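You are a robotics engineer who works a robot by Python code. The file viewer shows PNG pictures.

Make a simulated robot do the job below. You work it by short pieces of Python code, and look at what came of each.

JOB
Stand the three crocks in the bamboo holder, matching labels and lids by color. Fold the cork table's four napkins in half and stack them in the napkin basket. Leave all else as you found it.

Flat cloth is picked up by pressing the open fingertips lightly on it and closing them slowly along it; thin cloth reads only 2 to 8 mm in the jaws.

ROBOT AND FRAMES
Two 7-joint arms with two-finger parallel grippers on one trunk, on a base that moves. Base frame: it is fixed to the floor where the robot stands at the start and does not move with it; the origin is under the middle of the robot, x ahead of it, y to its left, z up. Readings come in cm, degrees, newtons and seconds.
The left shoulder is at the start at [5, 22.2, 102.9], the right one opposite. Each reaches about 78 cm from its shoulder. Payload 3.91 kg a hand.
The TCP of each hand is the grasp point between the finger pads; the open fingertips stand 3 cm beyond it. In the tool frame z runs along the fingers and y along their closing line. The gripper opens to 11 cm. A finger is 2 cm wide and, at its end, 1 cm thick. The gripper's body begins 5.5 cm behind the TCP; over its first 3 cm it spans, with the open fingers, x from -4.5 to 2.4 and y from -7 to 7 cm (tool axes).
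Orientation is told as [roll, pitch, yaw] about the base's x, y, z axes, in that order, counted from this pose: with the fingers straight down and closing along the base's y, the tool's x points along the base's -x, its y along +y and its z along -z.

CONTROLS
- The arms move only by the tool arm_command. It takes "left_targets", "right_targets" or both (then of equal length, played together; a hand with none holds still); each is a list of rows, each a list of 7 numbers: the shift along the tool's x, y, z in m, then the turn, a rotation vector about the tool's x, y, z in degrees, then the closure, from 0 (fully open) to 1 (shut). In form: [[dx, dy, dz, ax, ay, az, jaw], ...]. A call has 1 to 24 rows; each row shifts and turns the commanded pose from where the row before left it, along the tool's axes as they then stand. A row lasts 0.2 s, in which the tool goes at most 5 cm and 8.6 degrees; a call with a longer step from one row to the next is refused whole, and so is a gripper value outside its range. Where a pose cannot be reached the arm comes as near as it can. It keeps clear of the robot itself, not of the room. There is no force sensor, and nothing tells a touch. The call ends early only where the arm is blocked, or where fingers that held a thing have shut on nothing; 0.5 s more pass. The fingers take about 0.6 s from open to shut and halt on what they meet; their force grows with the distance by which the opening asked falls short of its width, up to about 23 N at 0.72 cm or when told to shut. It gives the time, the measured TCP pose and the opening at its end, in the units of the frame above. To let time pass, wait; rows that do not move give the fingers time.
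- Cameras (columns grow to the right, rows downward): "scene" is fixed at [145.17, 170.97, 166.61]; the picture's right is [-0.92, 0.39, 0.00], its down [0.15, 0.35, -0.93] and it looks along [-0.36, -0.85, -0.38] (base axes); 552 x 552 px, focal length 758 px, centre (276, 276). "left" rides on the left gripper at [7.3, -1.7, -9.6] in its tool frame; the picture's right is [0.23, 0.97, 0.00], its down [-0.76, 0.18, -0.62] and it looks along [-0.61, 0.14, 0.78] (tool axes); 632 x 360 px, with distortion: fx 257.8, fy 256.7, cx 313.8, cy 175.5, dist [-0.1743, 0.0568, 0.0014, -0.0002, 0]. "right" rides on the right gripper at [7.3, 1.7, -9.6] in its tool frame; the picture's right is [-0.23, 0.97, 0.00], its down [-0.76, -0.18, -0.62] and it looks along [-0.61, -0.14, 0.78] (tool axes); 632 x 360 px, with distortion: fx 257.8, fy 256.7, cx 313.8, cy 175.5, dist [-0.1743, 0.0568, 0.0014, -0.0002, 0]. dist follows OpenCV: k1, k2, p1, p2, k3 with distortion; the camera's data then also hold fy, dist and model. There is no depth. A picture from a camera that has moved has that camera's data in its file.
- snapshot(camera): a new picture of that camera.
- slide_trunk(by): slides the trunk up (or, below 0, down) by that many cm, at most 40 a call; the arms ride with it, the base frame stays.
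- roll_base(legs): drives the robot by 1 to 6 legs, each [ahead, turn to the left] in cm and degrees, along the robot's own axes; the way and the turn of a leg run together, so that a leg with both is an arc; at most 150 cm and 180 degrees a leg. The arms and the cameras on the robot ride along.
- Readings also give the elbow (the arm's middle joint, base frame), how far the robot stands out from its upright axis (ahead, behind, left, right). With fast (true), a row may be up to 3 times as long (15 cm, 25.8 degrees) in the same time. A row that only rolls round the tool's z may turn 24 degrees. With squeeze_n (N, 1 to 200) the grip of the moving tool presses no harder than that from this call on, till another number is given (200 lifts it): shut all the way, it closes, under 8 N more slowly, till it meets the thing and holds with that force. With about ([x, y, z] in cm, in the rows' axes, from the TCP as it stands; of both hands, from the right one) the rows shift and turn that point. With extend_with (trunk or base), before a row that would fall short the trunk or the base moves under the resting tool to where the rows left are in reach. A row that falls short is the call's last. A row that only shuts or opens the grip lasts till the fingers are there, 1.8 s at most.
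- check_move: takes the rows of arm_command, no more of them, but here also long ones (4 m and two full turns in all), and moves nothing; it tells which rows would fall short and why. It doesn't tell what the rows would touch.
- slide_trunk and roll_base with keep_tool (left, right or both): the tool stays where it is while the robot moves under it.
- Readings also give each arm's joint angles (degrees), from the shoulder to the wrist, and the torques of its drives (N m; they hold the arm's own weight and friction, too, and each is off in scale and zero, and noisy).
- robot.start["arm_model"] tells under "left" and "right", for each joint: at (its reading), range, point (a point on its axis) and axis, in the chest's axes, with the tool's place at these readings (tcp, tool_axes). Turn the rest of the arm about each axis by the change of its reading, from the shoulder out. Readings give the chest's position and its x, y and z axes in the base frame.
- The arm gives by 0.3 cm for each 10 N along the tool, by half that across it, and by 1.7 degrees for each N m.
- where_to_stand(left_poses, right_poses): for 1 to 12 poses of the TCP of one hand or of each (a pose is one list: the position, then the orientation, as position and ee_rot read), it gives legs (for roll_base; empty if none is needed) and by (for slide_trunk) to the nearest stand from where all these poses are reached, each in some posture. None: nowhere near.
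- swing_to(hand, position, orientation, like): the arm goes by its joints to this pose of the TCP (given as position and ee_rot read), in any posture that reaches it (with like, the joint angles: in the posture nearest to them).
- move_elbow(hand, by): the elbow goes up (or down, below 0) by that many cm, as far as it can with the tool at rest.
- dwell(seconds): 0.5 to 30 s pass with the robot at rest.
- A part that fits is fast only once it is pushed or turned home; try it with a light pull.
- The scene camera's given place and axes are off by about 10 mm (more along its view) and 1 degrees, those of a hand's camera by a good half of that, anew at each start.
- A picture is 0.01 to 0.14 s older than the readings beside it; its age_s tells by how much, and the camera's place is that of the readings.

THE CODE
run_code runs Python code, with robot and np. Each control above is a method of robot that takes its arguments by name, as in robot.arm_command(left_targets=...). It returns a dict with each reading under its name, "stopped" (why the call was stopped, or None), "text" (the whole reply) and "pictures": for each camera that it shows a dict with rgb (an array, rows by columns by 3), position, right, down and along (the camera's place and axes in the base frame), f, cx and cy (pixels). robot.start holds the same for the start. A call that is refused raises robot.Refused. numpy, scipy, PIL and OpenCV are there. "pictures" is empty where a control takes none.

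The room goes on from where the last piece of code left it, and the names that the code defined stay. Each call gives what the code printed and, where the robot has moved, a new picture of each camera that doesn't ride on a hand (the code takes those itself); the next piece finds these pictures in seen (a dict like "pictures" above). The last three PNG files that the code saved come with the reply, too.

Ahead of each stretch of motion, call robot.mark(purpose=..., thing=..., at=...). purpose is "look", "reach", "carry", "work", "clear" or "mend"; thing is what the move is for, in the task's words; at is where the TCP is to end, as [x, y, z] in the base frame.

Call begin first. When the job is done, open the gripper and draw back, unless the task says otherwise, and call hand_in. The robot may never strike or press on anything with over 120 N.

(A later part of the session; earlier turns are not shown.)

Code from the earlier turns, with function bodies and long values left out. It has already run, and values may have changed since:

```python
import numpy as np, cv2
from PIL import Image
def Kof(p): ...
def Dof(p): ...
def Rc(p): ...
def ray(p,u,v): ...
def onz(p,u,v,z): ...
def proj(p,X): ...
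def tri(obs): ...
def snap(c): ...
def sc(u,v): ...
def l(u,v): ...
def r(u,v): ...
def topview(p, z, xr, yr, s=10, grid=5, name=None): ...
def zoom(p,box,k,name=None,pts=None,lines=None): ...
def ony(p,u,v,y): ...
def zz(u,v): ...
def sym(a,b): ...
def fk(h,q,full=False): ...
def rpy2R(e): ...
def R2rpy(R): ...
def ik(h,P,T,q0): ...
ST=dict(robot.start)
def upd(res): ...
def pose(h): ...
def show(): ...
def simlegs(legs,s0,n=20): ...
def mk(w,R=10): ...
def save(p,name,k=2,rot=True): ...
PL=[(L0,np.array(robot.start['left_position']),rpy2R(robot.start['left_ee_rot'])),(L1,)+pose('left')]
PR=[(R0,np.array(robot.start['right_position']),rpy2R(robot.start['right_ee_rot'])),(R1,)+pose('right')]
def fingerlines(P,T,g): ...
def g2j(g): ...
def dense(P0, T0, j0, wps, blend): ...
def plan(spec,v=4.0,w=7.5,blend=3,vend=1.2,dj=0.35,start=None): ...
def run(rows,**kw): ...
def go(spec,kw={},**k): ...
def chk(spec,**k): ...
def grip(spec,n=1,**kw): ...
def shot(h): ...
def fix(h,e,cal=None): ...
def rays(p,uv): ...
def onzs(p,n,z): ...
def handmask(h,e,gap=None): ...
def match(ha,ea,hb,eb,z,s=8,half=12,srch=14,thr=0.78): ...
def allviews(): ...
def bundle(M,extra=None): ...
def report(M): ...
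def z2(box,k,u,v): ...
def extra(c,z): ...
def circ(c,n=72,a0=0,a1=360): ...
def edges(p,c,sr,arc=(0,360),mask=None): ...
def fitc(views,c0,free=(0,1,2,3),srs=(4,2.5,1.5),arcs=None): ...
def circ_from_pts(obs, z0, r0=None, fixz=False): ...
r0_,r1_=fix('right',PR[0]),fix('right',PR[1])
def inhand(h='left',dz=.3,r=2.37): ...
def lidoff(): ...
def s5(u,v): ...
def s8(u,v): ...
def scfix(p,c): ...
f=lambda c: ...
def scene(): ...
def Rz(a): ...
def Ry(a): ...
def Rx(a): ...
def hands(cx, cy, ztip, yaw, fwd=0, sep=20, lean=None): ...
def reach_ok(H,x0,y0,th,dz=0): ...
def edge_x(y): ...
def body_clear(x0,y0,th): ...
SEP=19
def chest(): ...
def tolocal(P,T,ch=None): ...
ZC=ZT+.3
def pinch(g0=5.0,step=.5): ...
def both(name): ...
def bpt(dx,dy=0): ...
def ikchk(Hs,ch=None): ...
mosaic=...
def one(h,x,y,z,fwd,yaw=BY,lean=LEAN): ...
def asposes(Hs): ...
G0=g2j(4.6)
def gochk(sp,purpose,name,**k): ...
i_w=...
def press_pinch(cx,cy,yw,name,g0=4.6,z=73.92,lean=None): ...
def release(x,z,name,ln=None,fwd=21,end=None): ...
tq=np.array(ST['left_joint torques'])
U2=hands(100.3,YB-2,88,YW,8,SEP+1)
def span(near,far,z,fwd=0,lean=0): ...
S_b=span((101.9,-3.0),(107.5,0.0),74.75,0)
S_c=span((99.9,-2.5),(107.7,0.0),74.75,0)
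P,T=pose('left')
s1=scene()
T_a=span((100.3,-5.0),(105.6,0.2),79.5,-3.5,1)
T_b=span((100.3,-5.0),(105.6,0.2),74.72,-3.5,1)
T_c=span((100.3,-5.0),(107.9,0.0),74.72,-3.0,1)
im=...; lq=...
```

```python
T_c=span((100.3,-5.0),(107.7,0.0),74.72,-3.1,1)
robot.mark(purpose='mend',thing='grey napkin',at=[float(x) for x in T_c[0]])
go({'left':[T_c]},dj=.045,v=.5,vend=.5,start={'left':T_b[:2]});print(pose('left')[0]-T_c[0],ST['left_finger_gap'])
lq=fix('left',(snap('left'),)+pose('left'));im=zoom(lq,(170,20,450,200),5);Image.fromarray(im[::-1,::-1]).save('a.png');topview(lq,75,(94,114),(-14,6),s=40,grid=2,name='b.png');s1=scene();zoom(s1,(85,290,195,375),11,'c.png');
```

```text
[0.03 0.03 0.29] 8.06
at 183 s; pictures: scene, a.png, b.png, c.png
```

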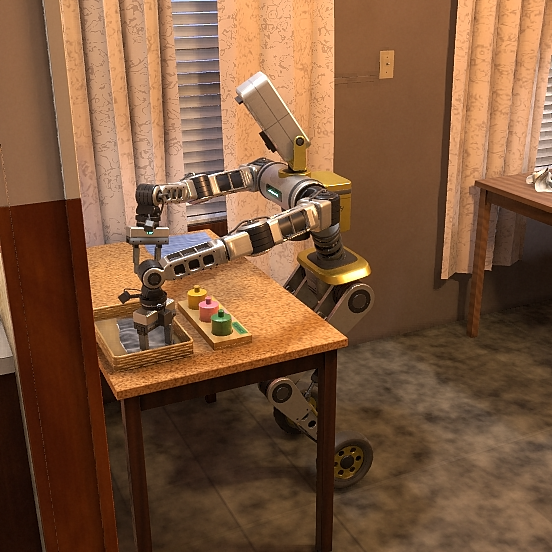

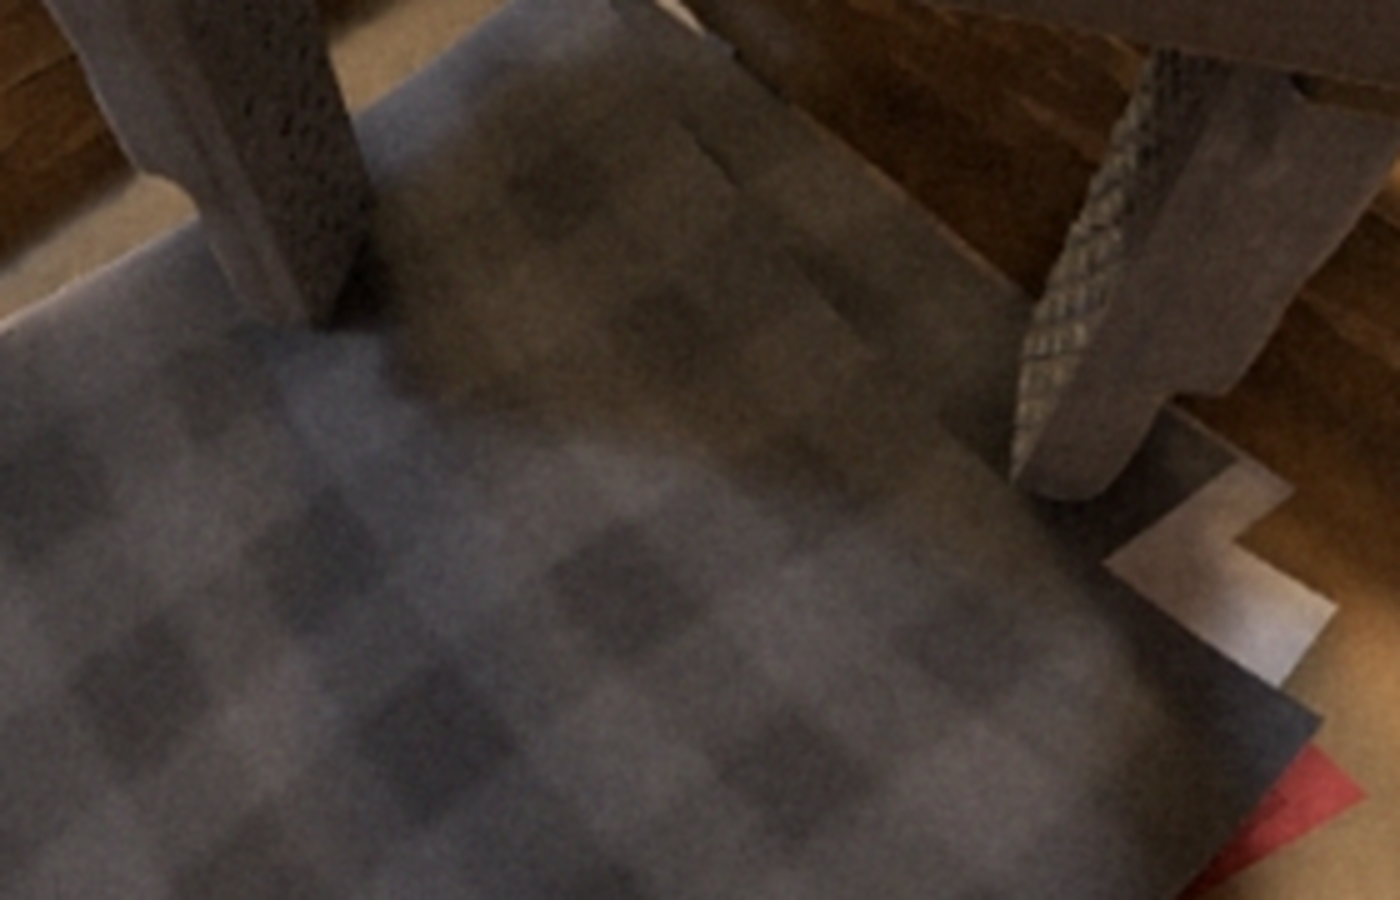

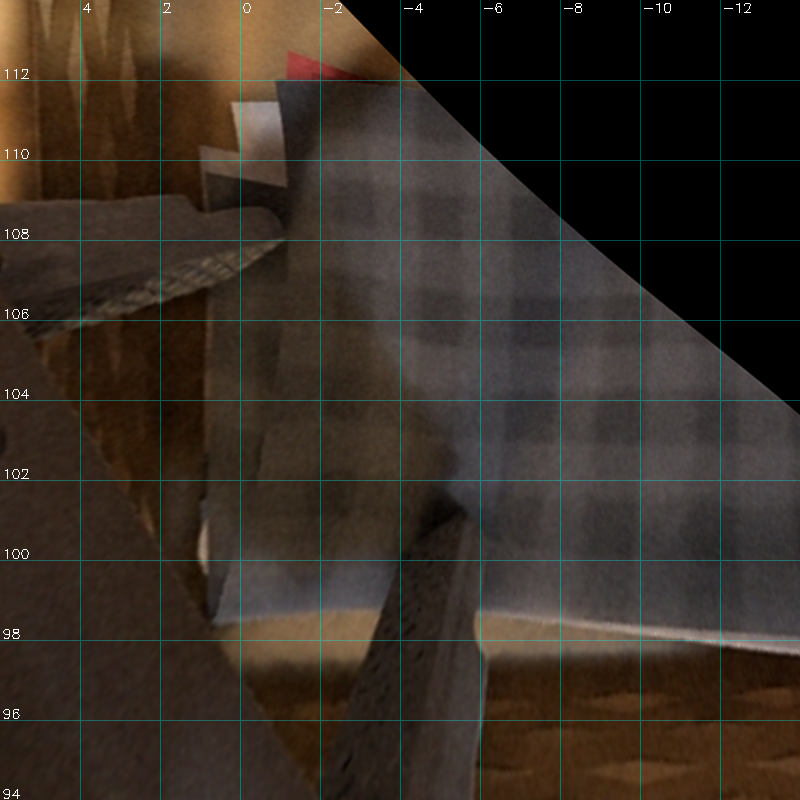

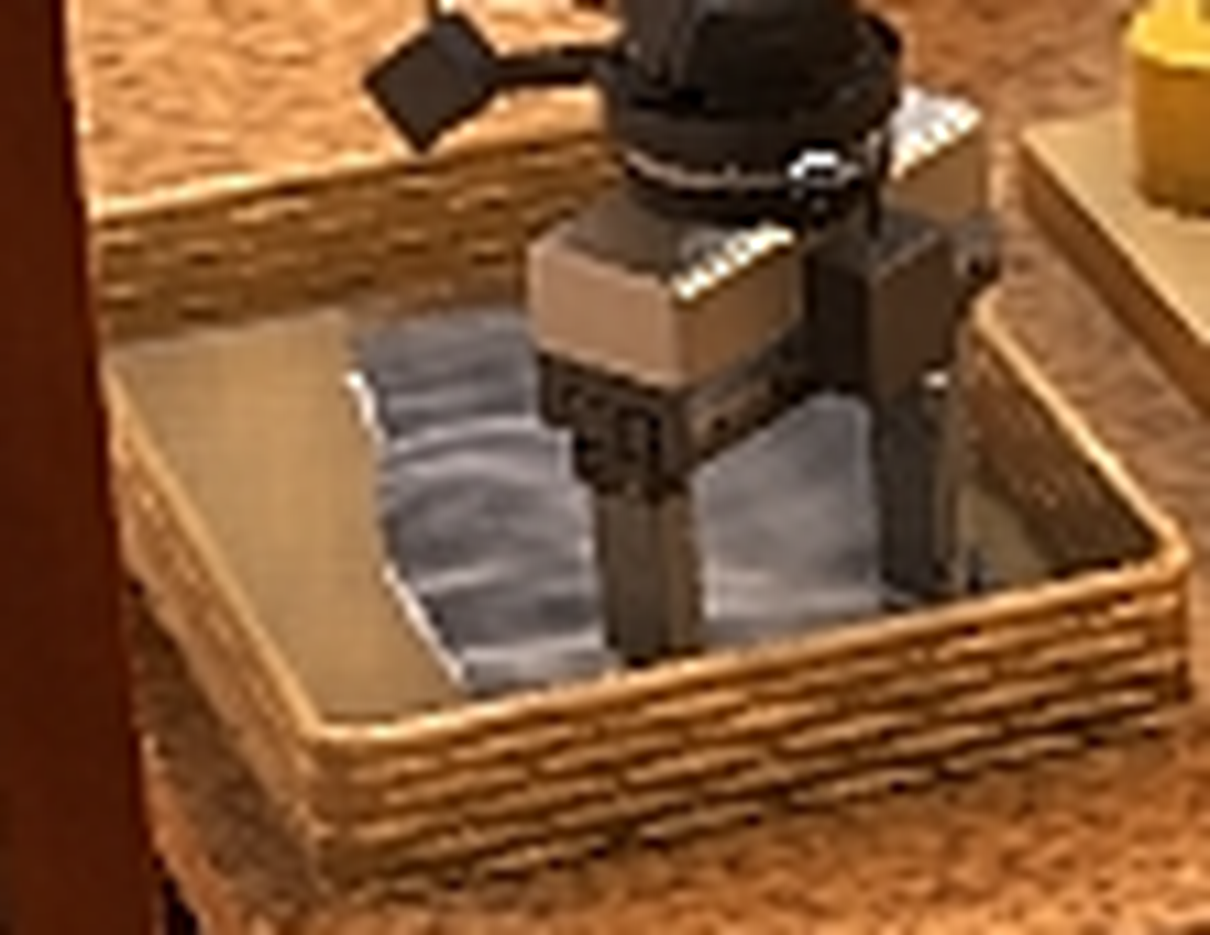

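```python
T_d=span((100.3,-5.0),(107.7,0.0),74.58,-1.2,1);T_e=span((99.3,-4.8),(108.4,-0.1),74.58,-1.1,1)
print(ik('left',*tolocal(*T_e[:2]),ST['left_joint angles']),11*(1-T_e[2]))
robot.mark(purpose='mend',thing='grey napkin',at=[float(x) for x in T_e[0]])
go({'left':[T_d,T_e]},dj=.04,v=.5,w=2.5,vend=.5,blend=0,start={'left':T_c[:2]});print(pose('left')[0]-T_e[0],ST['left_finger_gap'],np.array(ST['left_joint torques'])-tq)
lq=fix('left',(snap('left'),)+pose('left'));im=zoom(lq,(170,20,450,200),5);Image.fromarray(im[::-1,::-1]).save('a.png');topview(lq,75,(94,114),(-14,6),s=40,grid=2,name='b.png');s1=scene();zoom(s1,(85,290,195,375),11,'c.png');
```

```text
(array([  89.14,   30.73, -108.85,   36.16,  -73.17,   78.63,  -59.33]), np.float64(0.00013117787181582543)) 9.392070103255502
[0.13 0.11 0.31] 9.35 [-4.37 -0.64 -0.79  1.1   0.47  0.11 -0.14]
at 184 s; pictures: scene, a.png, b.png, c.png
```

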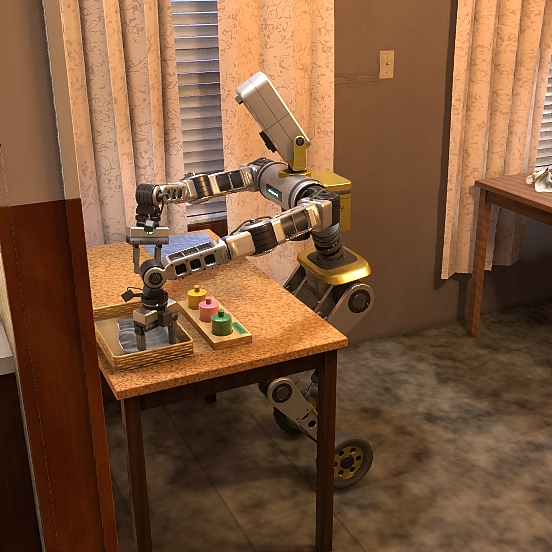

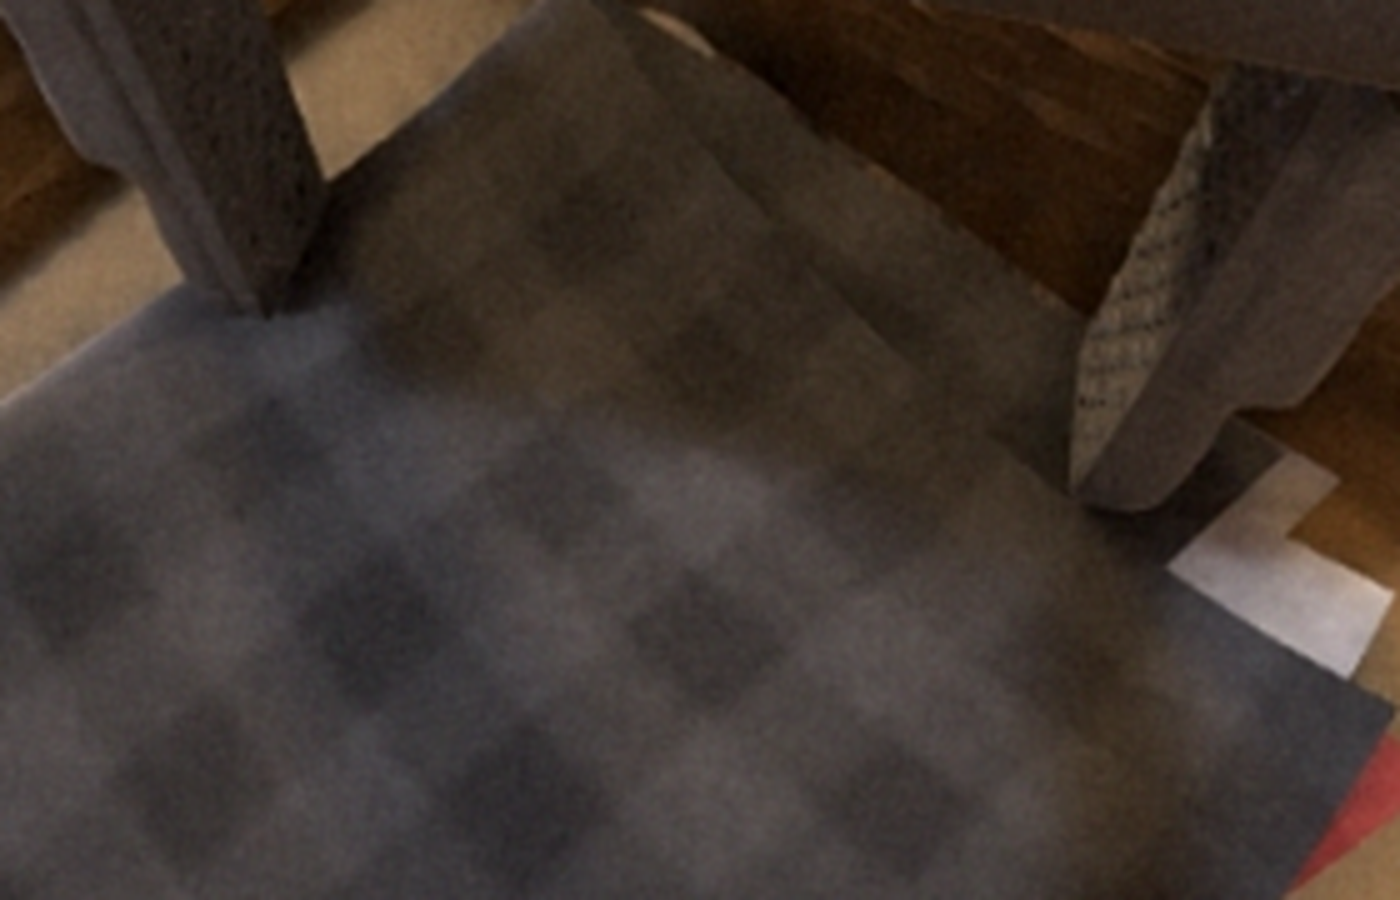

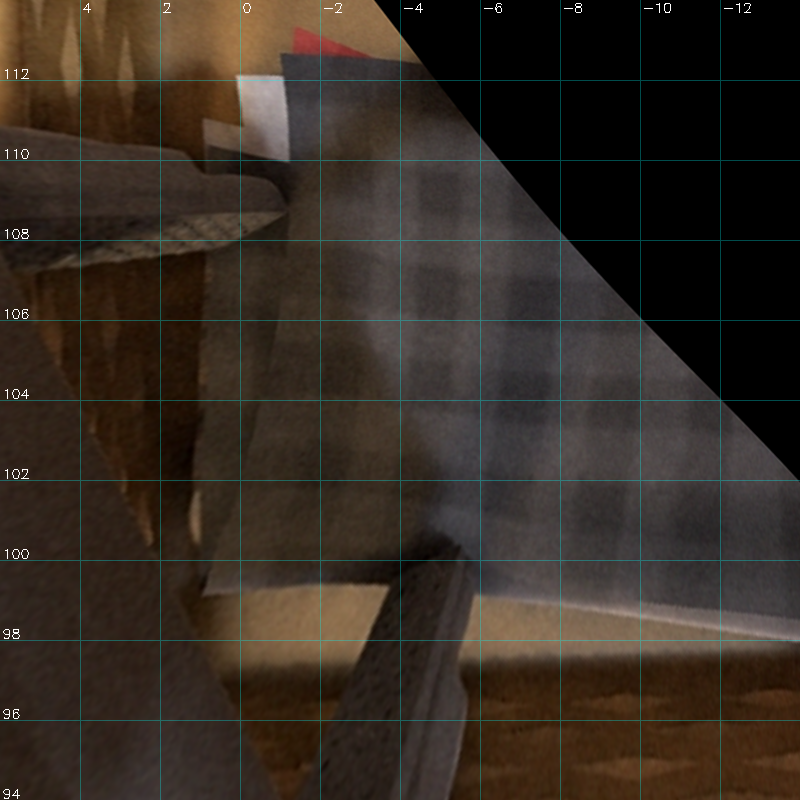

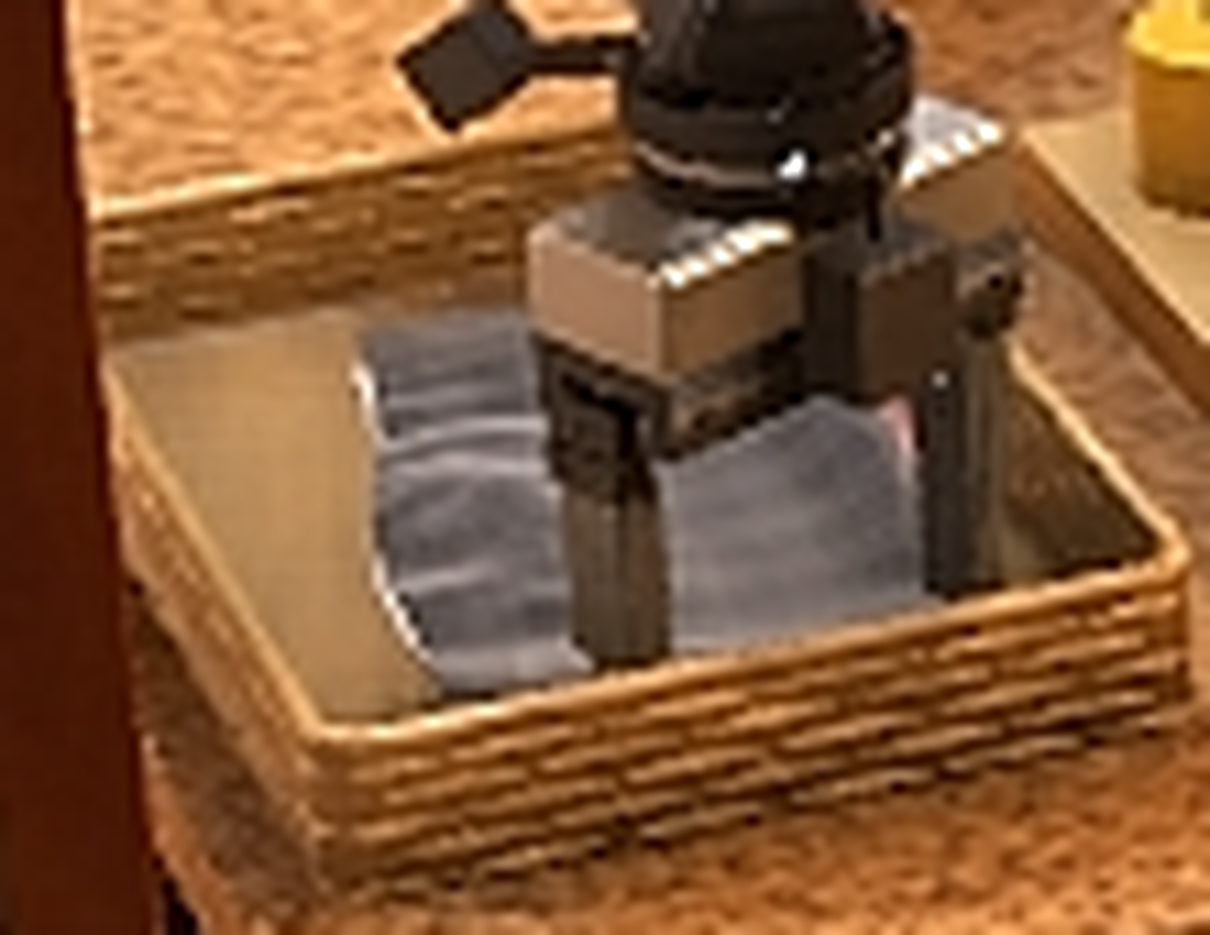

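```python
P,T=pose('left')
robot.mark(purpose='clear',thing='grey napkin',at=[float(x) for x in U2['left'][0]])
go({'left':[(P+[0,0,4],T),U2['left']+(G0,)]},v=2.5,vend=1);show()
shot('left');s1=scene();zoom(s1,(85,290,195,375),11,'c.png');mosaic(75.6,'b.png')
ims=[topview(p,ZC,(56,90),(-98,-64),s=14,grid=2) for p in (r1_,fix('right',PR[i_w]),r0_)];Image.fromarray(np.hstack(ims)).save('a.png')
```

```text
left [99.72, -4.85, 90.62] [-7.6, 9.2, 88.9] gap 4.56 q [106.8, 49.1, -106.2, 69.7, -72.2, 80.7, -72.2] elbow [69.4, 5.6, 108.5]
right [99.93, -25.71, 90.91] [8.4, 8.8, -88.2] gap 4.67 q [90.2, -19.6, -64.7, 30.4, -112.0, 90.5, -43.3] elbow [76.9, -48.4, 103.9]
t 185.8 base [44.58, -37.67, 0.4] chest [44.4, -37.98, 102.97] stopped None
at 186 s; pictures: scene, c.png, b.png, a.png
```

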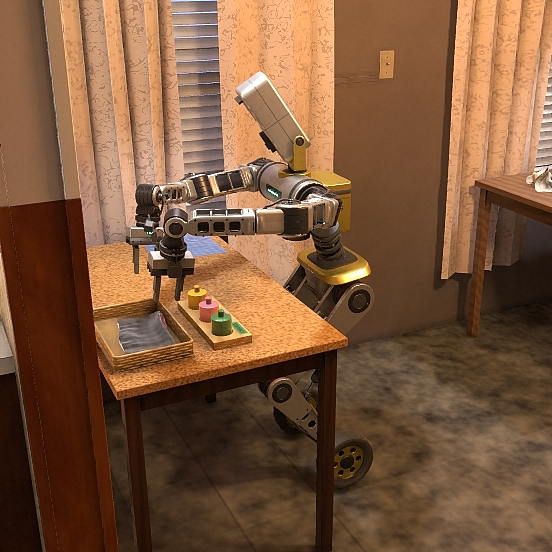

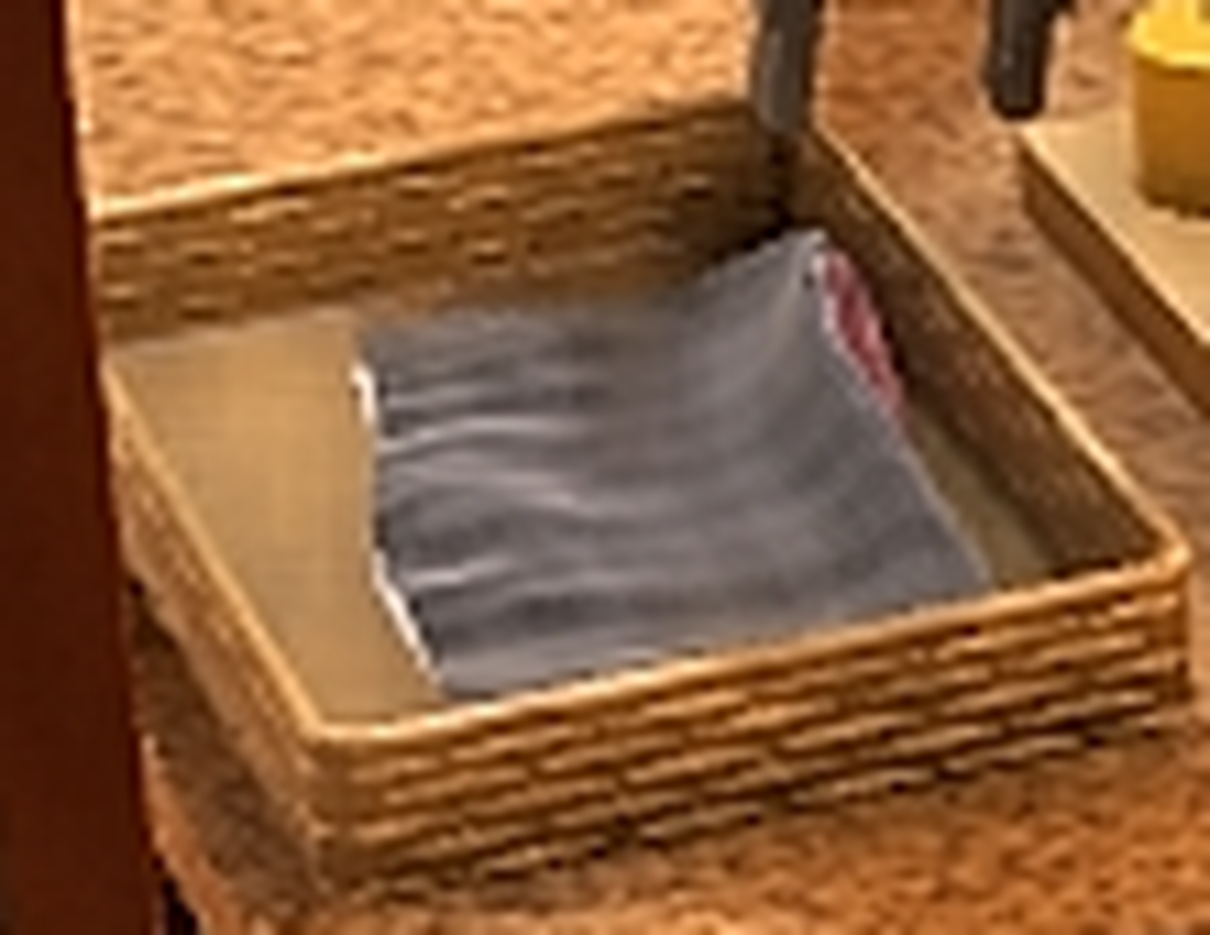

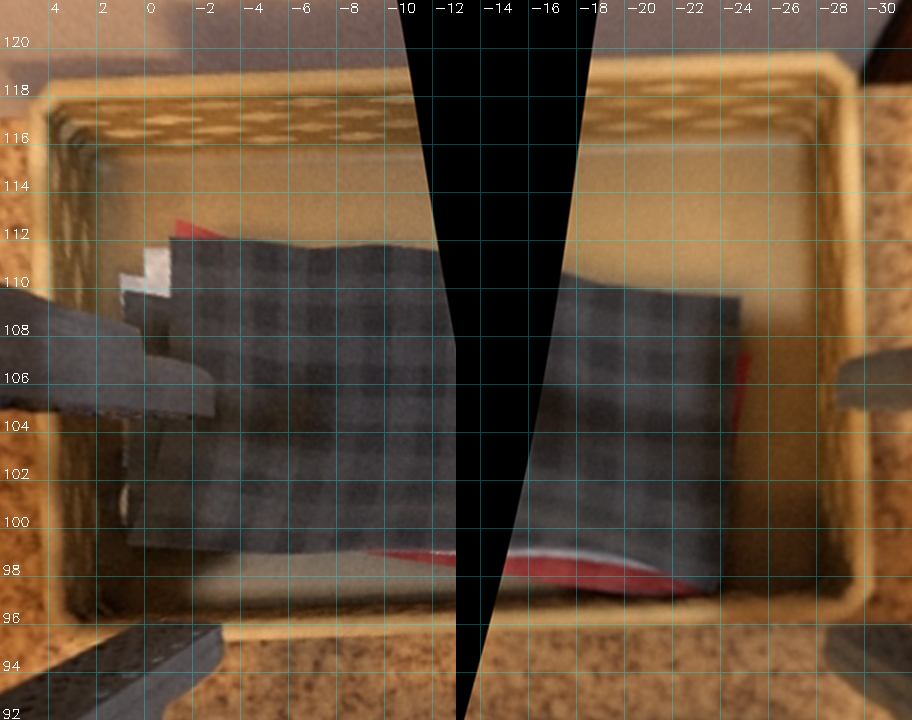

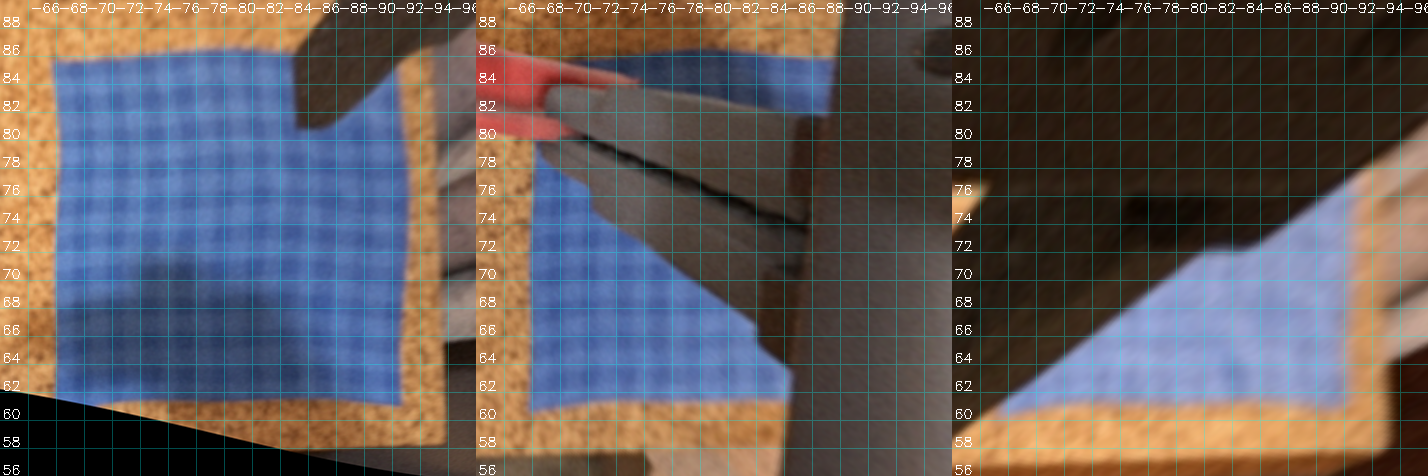

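```python
cx,cy,yw=73.6,-80.4,0.0;LB={'left':9,'right':3}
c0=ST['chest position'];e=simlegs([[-9.5,-26]],(c0[0],c0[1],0.4))[-1];print(e)
H=hands(cx,cy,76.5,yw,0,SEP,LB)
ikchk([hands(cx,cy,74,yw,0,SEP,LB),hands(cx+1,cy+3,91,yw,10,SEP,LB)],(np.array([e[0],e[1],103.]),Rz(e[2])))
robot.mark(purpose='reach',thing='blue napkin',at=[float(x) for x in H['left'][0]])
upd(robot.roll_base(legs=[[-9.5,-26]]));show();print(ST['stands out'])
Hm=hands(79,-73,84,-6,2,SEP+.5,{'left':9,'right':5})
sp={h:[Hm[h]+(G0,),H[h]+(G0,)] for h in H};rows=plan(sp,blend=8);print(robot.check_move(**{h+'_targets':r_ for h,r_ in rows.items()})['text'])
```

```text
[ 35.21 -35.93 -25.6 ]
left [ 84. -16. -98.  46. -89.  73.  -3.] 0.00 | right [  85.   35.  -96.   49.  -85.   81. -103.] 0.00
left [104.  -8. -92.  63. -87.  86.   6.] 0.00 | right [100.  43. -89.  66. -83.  91. -92.] 0.00
left [99.45, -30.38, 90.65] [-7.5, 9.1, 63.0] gap 4.56 q [106.8, 49.0, -106.2, 69.6, -72.2, 80.8, -72.1] elbow [76.8, -7.7, 108.51]
right [90.5, -49.23, 90.94] [8.4, 8.8, -114.2] gap 4.67 q [90.2, -19.4, -64.7, 30.6, -112.0, 90.5, -43.3] elbow [59.9, -59.5, 103.9]
t 187.7 base [35.08, -36.08, -25.7] chest [35.22, -35.92, 102.97] stopped None
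[60.0, 29.0, 50.0, 29.0]
every row is in reach
at 188 s; pictures: scene
```

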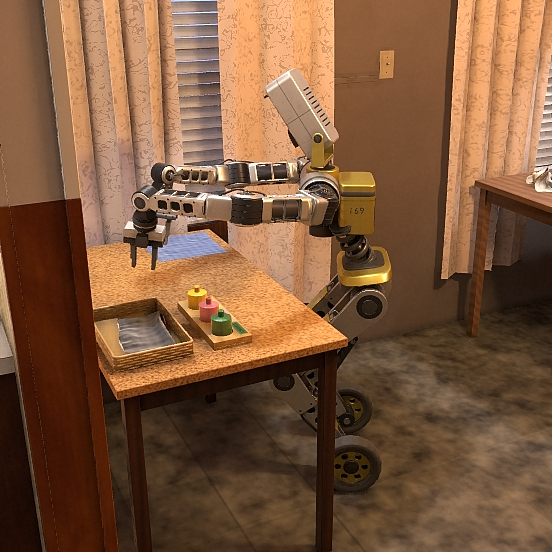

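```python
run(rows);show();shot('left');shot('right');both('a.png');mosaic(ZC,'b.png',(57,91),(-97,-64))
```

```text
left [73.56, -70.46, 79.48] [-0.1, 9.1, 90.1] gap 4.56 q [92.9, -16.2, -108.6, 47.4, -74.1, 68.7, -2.9] elbow [70.21, -39.3, 103.8]
right [73.65, -90.04, 79.5] [0.1, 3.2, -90.1] gap 4.67 q [75.2, 34.1, -65.9, 49.7, -106.3, 94.3, -103.0] elbow [46.0, -82.6, 97.3]
t 191.6 base [35.05, -36.07, -25.7] chest [35.2, -35.91, 103.02] stopped None
at 192 s; pictures: scene, a.png, b.png
```

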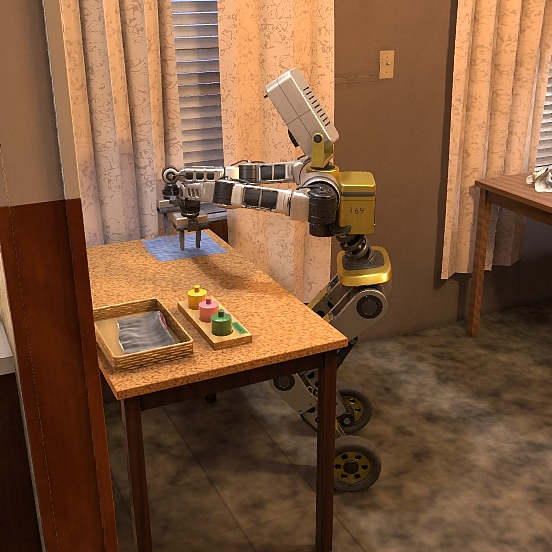

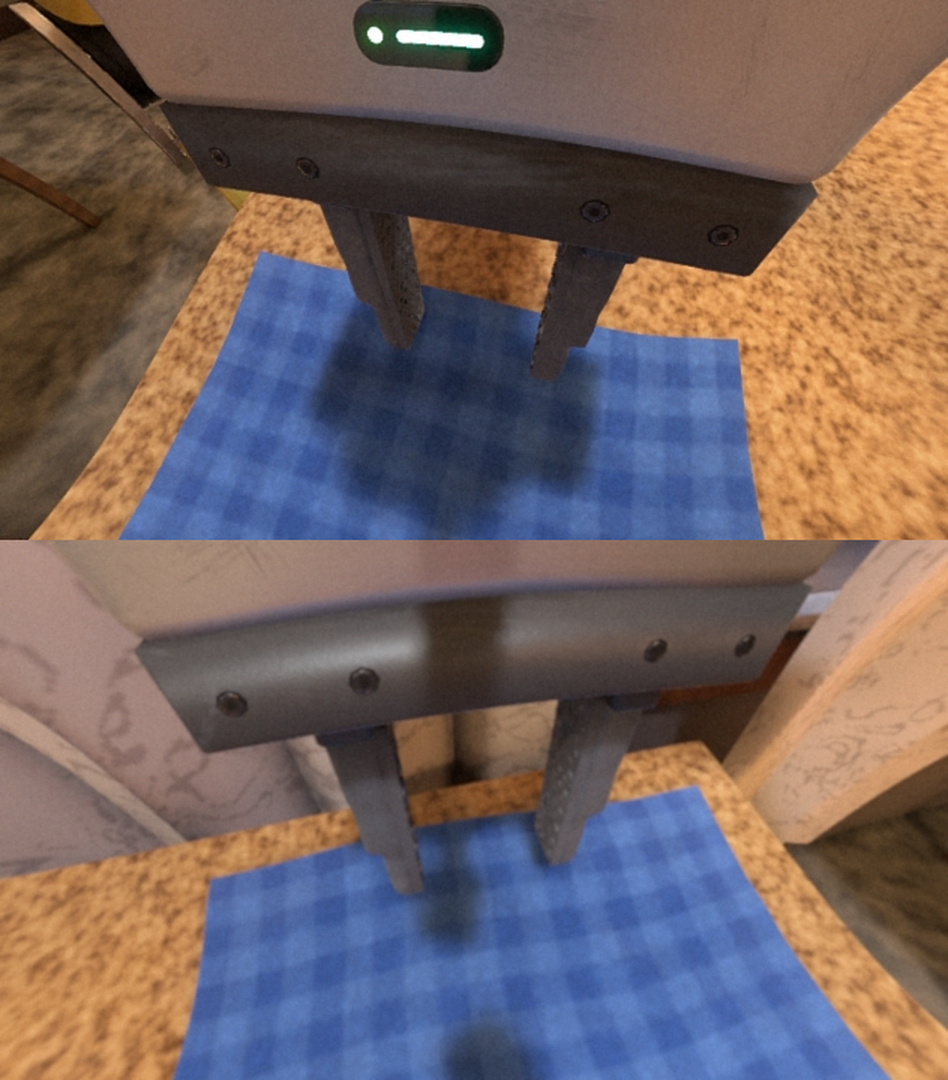

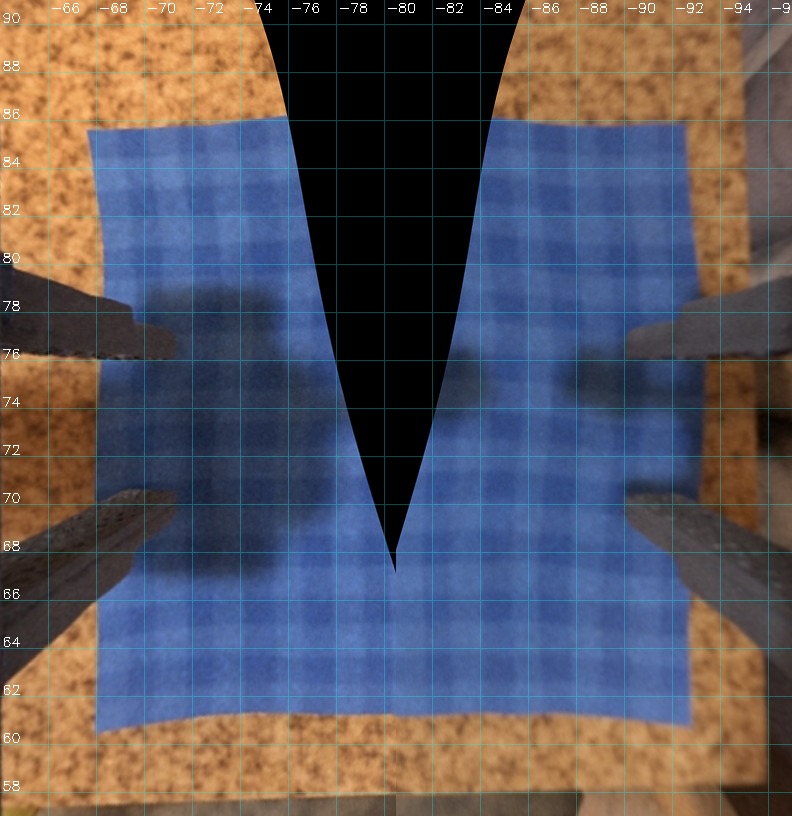

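```python
cx,cy,yw=73.45,-80.65,0.2;LB={'left':8,'right':3}
H1=hands(cx,cy,75.0,yw,0,SEP,LB);H0=hands(cx,cy,73.95,yw,0,SEP,LB)
H0['right']=(H0['right'][0]+[0,0,-.05],H0['right'][1])
tq2={h:np.array(ST[h+'_joint torques']) for h in H0}
robot.mark(purpose='reach',thing='blue napkin',at=[float(x) for x in H0['left'][0]])
go({h:[H1[h],H0[h]] for h in H0},v=1.4,vend=.5,blend=.5)
for h in H0: print(h,'err',pose(h)[0]-H0[h][0],'dtq',np.array(ST[h+'_joint torques'])-tq2[h])
if min(pose(h)[0][2]-H0[h][0][2] for h in H0)>0.15:
    robot.mark(purpose='work',thing='blue napkin',at=[float(x) for x in H0['left'][0]])
    print(ST['t']);grip({'left':1.0,'right':1.0},squeeze_n=7);show();both('a.png');mosaic(ZC,'b.png',(57,91),(-97,-64))
```

```text
left err [-0.03  0.02  0.31] dtq [-2.13 -1.05 -1.55 -0.18 -0.14 -0.31 -0.01]
right err [0.03 0.04 0.32] dtq [-3.61  0.29 -0.94  0.44  0.18 -0.13  0.03]
193.1
left [73.44, -70.75, 77.23] [0.3, 8.2, 90.3] gap 0.23 q [89.6, -18.7, -109.6, 42.4, -74.6, 68.6, -4.9] elbow [69.3, -40.2, 102.1]
right [73.62, -90.21, 77.23] [0.4, 3.0, -89.5] gap 0.23 q [73.3, 33.6, -66.6, 48.1, -106.6, 91.3, -104.6] elbow [46.1, -82.4, 96.4]
t 197.3 base [35.05, -36.07, -25.7] chest [35.15, -35.85, 103.02] stopped None
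at 197 s; pictures: scene, a.png, b.png
```

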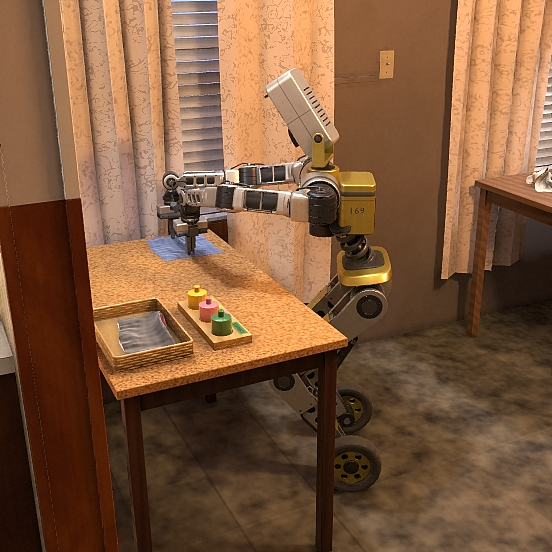

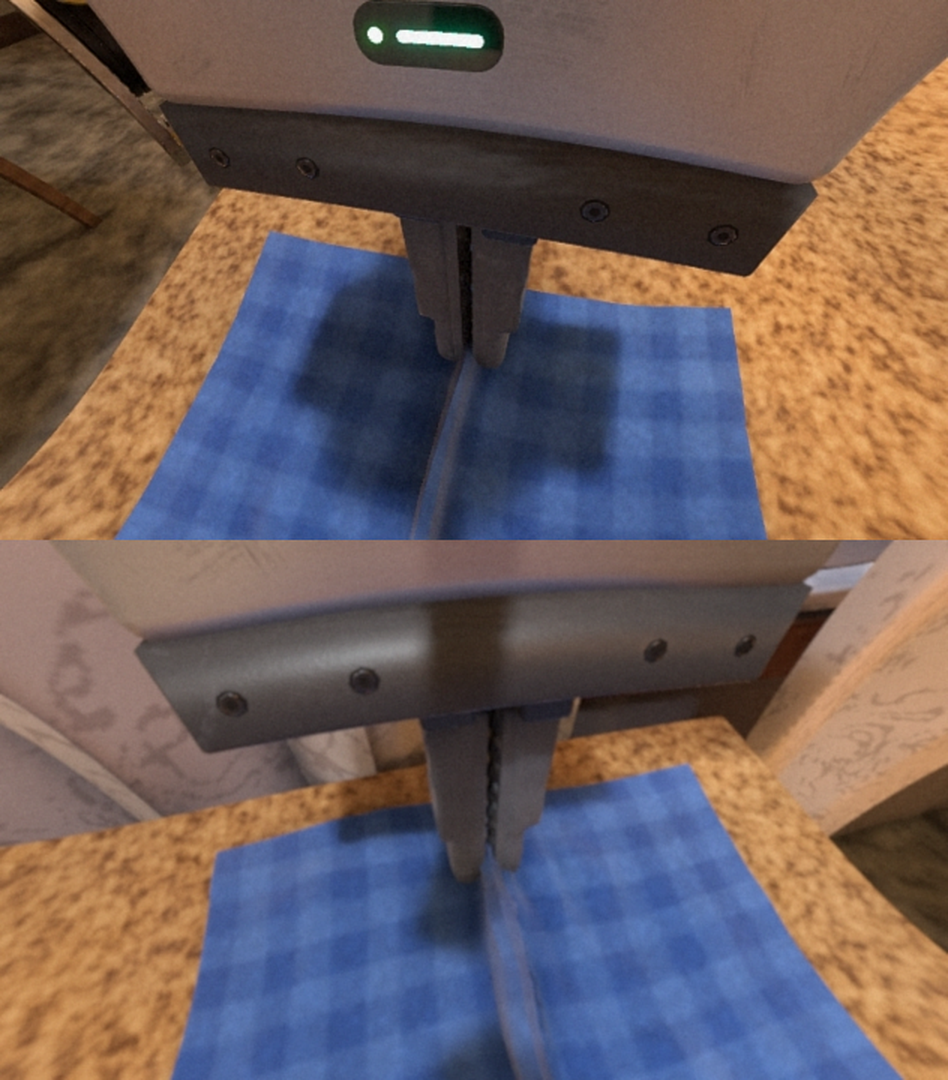

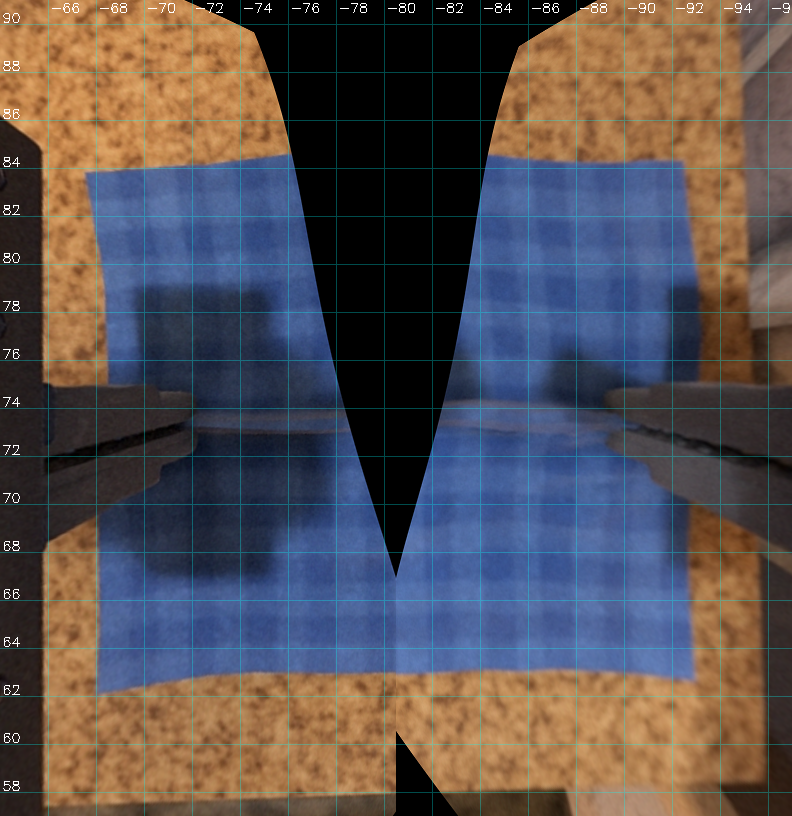

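```python
H1=hands(cx,cy,78,yw,0,SEP,LB);H2=hands(cx+1,cy+3,91.5,-3,10,SEP+.1,{'left':8,'right':5})
rows=plan({h:[H1[h],H2[h]] for h in H1},v=2.0,vend=.8,start=H0);print(robot.check_move(**{h+'_targets':r_ for h,r_ in rows.items()})['text'])
robot.mark(purpose='work',thing='blue napkin',at=[float(x) for x in H2['left'][0]])
run(rows,squeeze_n=200);show()
both('a.png');s1=scene();zoom(s1,(140,180,230,270),11,'c.png');
```

```text
every row is in reach
left [74.48, -67.68, 94.48] [-9.9, 7.7, 85.6] gap 0.23 q [111.7, -9.7, -102.4, 59.8, -73.3, 79.7, -0.4] elbow [70.8, -36.1, 113.3]
right [73.44, -87.35, 94.36] [9.6, 4.7, -92.1] gap 0.19 q [85.7, 40.3, -60.0, 65.2, -100.1, 103.6, -90.7] elbow [43.8, -84.6, 102.2]
t 200.5 base [35.05, -36.07, -25.7] chest [35.19, -35.91, 103.02] stopped None
at 201 s; pictures: scene, a.png, c.png
```

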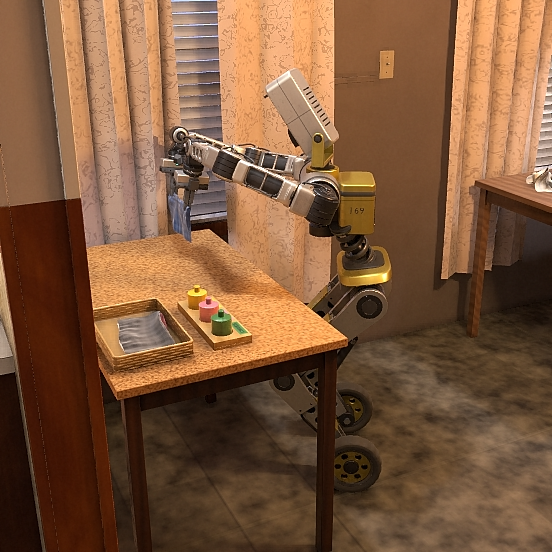

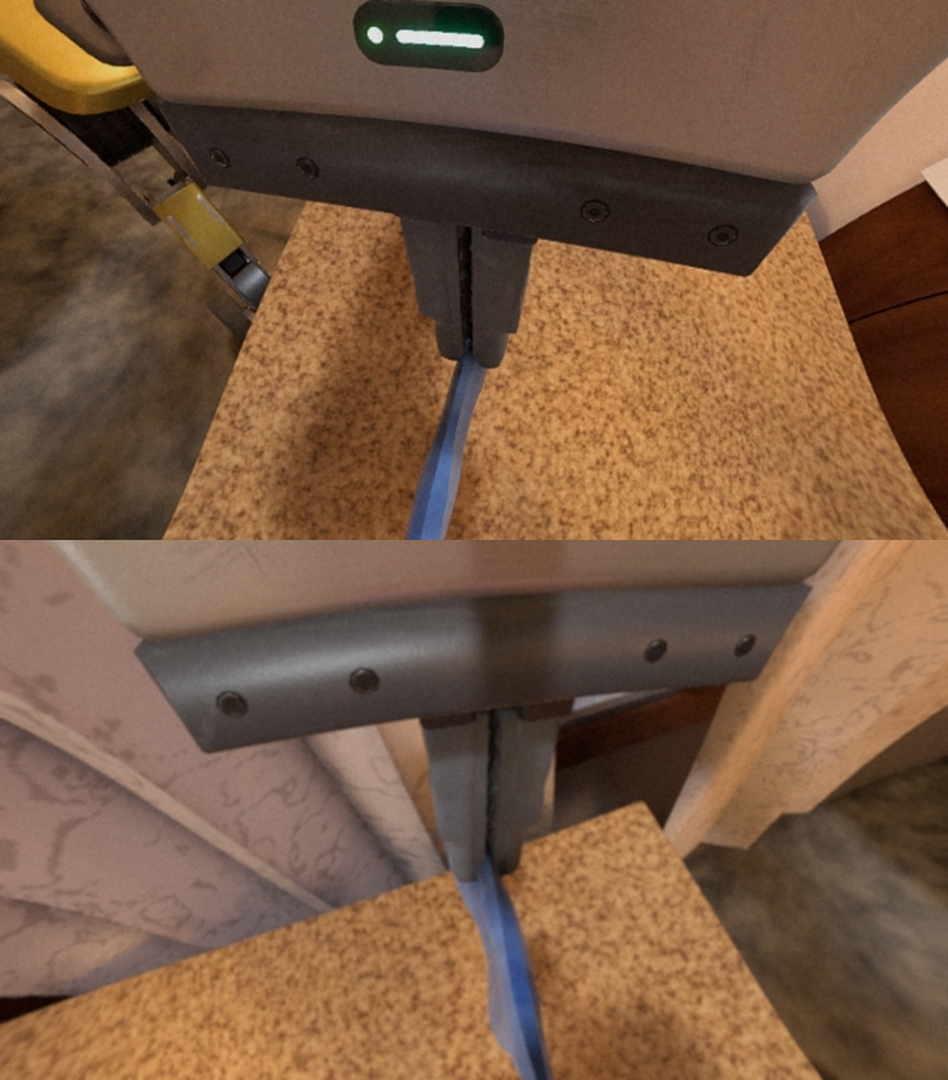

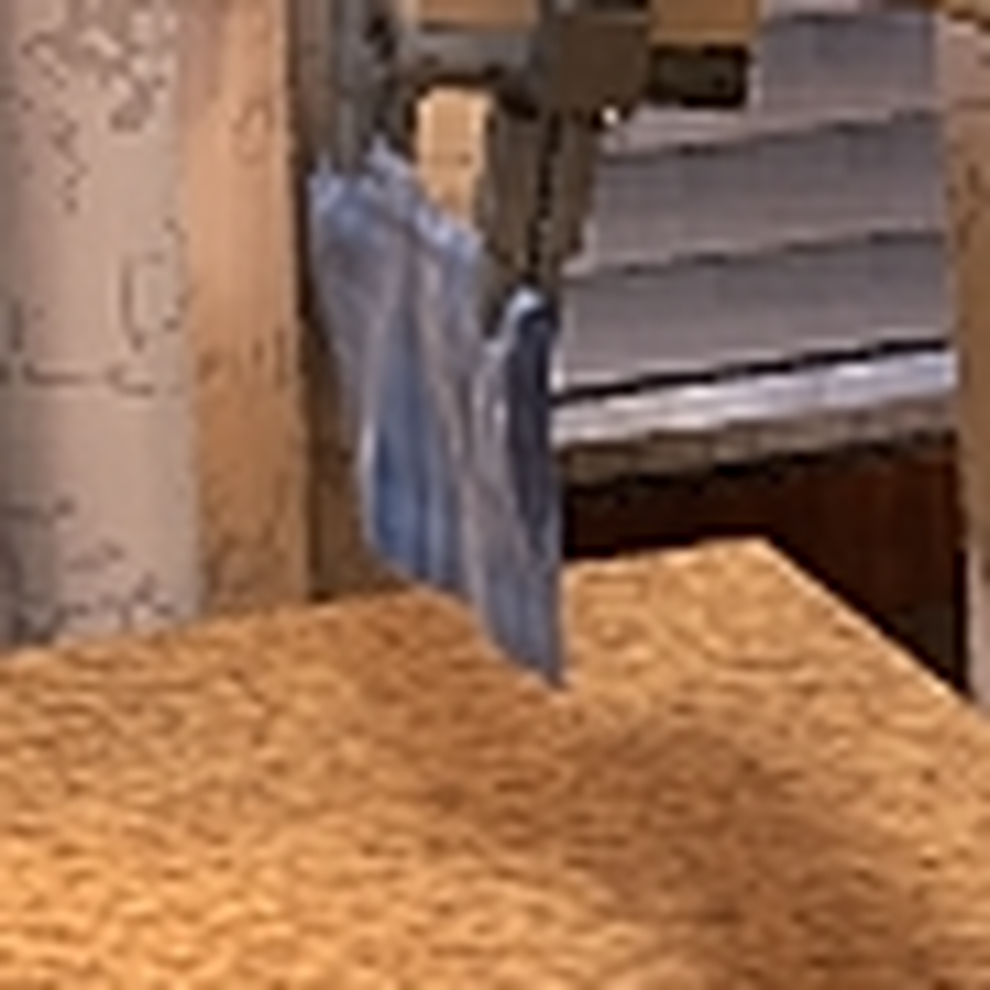

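```python
YB=-12.4;YW=-3.5;SP2=SEP+.1;LN={'left':7,'right':7}
HB=hands(112.0,YB,89.5,YW,48,SP2,LN)
c0=ST['chest position'];e=simlegs([[9.0,29.5]],(c0[0],c0[1],-25.7))[-1];print(e)
ikchk([HB,hands(101.3,YB,78,YW,21,SP2,LN)],(np.array([e[0],e[1],103.]),Rz(e[2])))
robot.mark(purpose='carry',thing='blue napkin',at=[float(x) for x in HB['left'][0]])
upd(robot.roll_base(legs=[[9.0,29.5]]));show()
Hm=hands(105,-32,92.5,10,30,SP2,LN)
if gochk({h:[Hm[h],HB[h]] for h in HB},'carry','blue napkin',v=3,w=5,blend=8,vend=.6):
    show();both('a.png');s1=scene();zoom(s1,(85,265,165,365),11,'c.png')
```

```text
[ 43.93 -37.6    3.8 ]
left [ 90.  46. -88.  65. -93.  44. -81.] 0.00 | right [  98.  -20. -109.   33. -111.   56.  -20.] 0.00
left [ 86.  50. -93.  73. -89.  62. -76.] 0.00 | right [  90.  -13. -102.   47. -100.   67.  -19.] 0.00
left [93.77, -45.86, 94.45] [-9.9, 7.7, 115.1] gap 0.23 q [111.6, -9.7, -102.4, 59.7, -73.4, 79.7, -0.5] elbow [74.9, -20.2, 113.3]
right [102.54, -63.52, 94.37] [9.8, 4.9, -62.6] gap 0.19 q [85.7, 40.4, -59.9, 65.1, -100.0, 103.4, -90.7] elbow [75.3, -75.8, 102.2]
t 202.8 base [43.51, -37.87, 3.8] chest [43.9, -37.57, 103.02] stopped None
18 every row is in reach
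left [110.39, -2.33, 91.48] [-48.5, 4.8, 81.5] gap 0.23 q [99.4, 45.2, -105.4, 64.9, -82.6, 36.5, -80.5] elbow [68.2, 6.1, 106.2]
right [109.21, -22.06, 91.54] [48.4, 4.6, -88.3] gap 0.19 q [86.9, -19.3, -77.0, 32.9, -142.3, 64.6, -27.2] elbow [77.0, -45.9, 102.0]
t 206.9 base [43.53, -37.87, 3.8] chest [43.92, -37.56, 103.01] stopped None
at 207 s; pictures: scene, a.png, c.png
```

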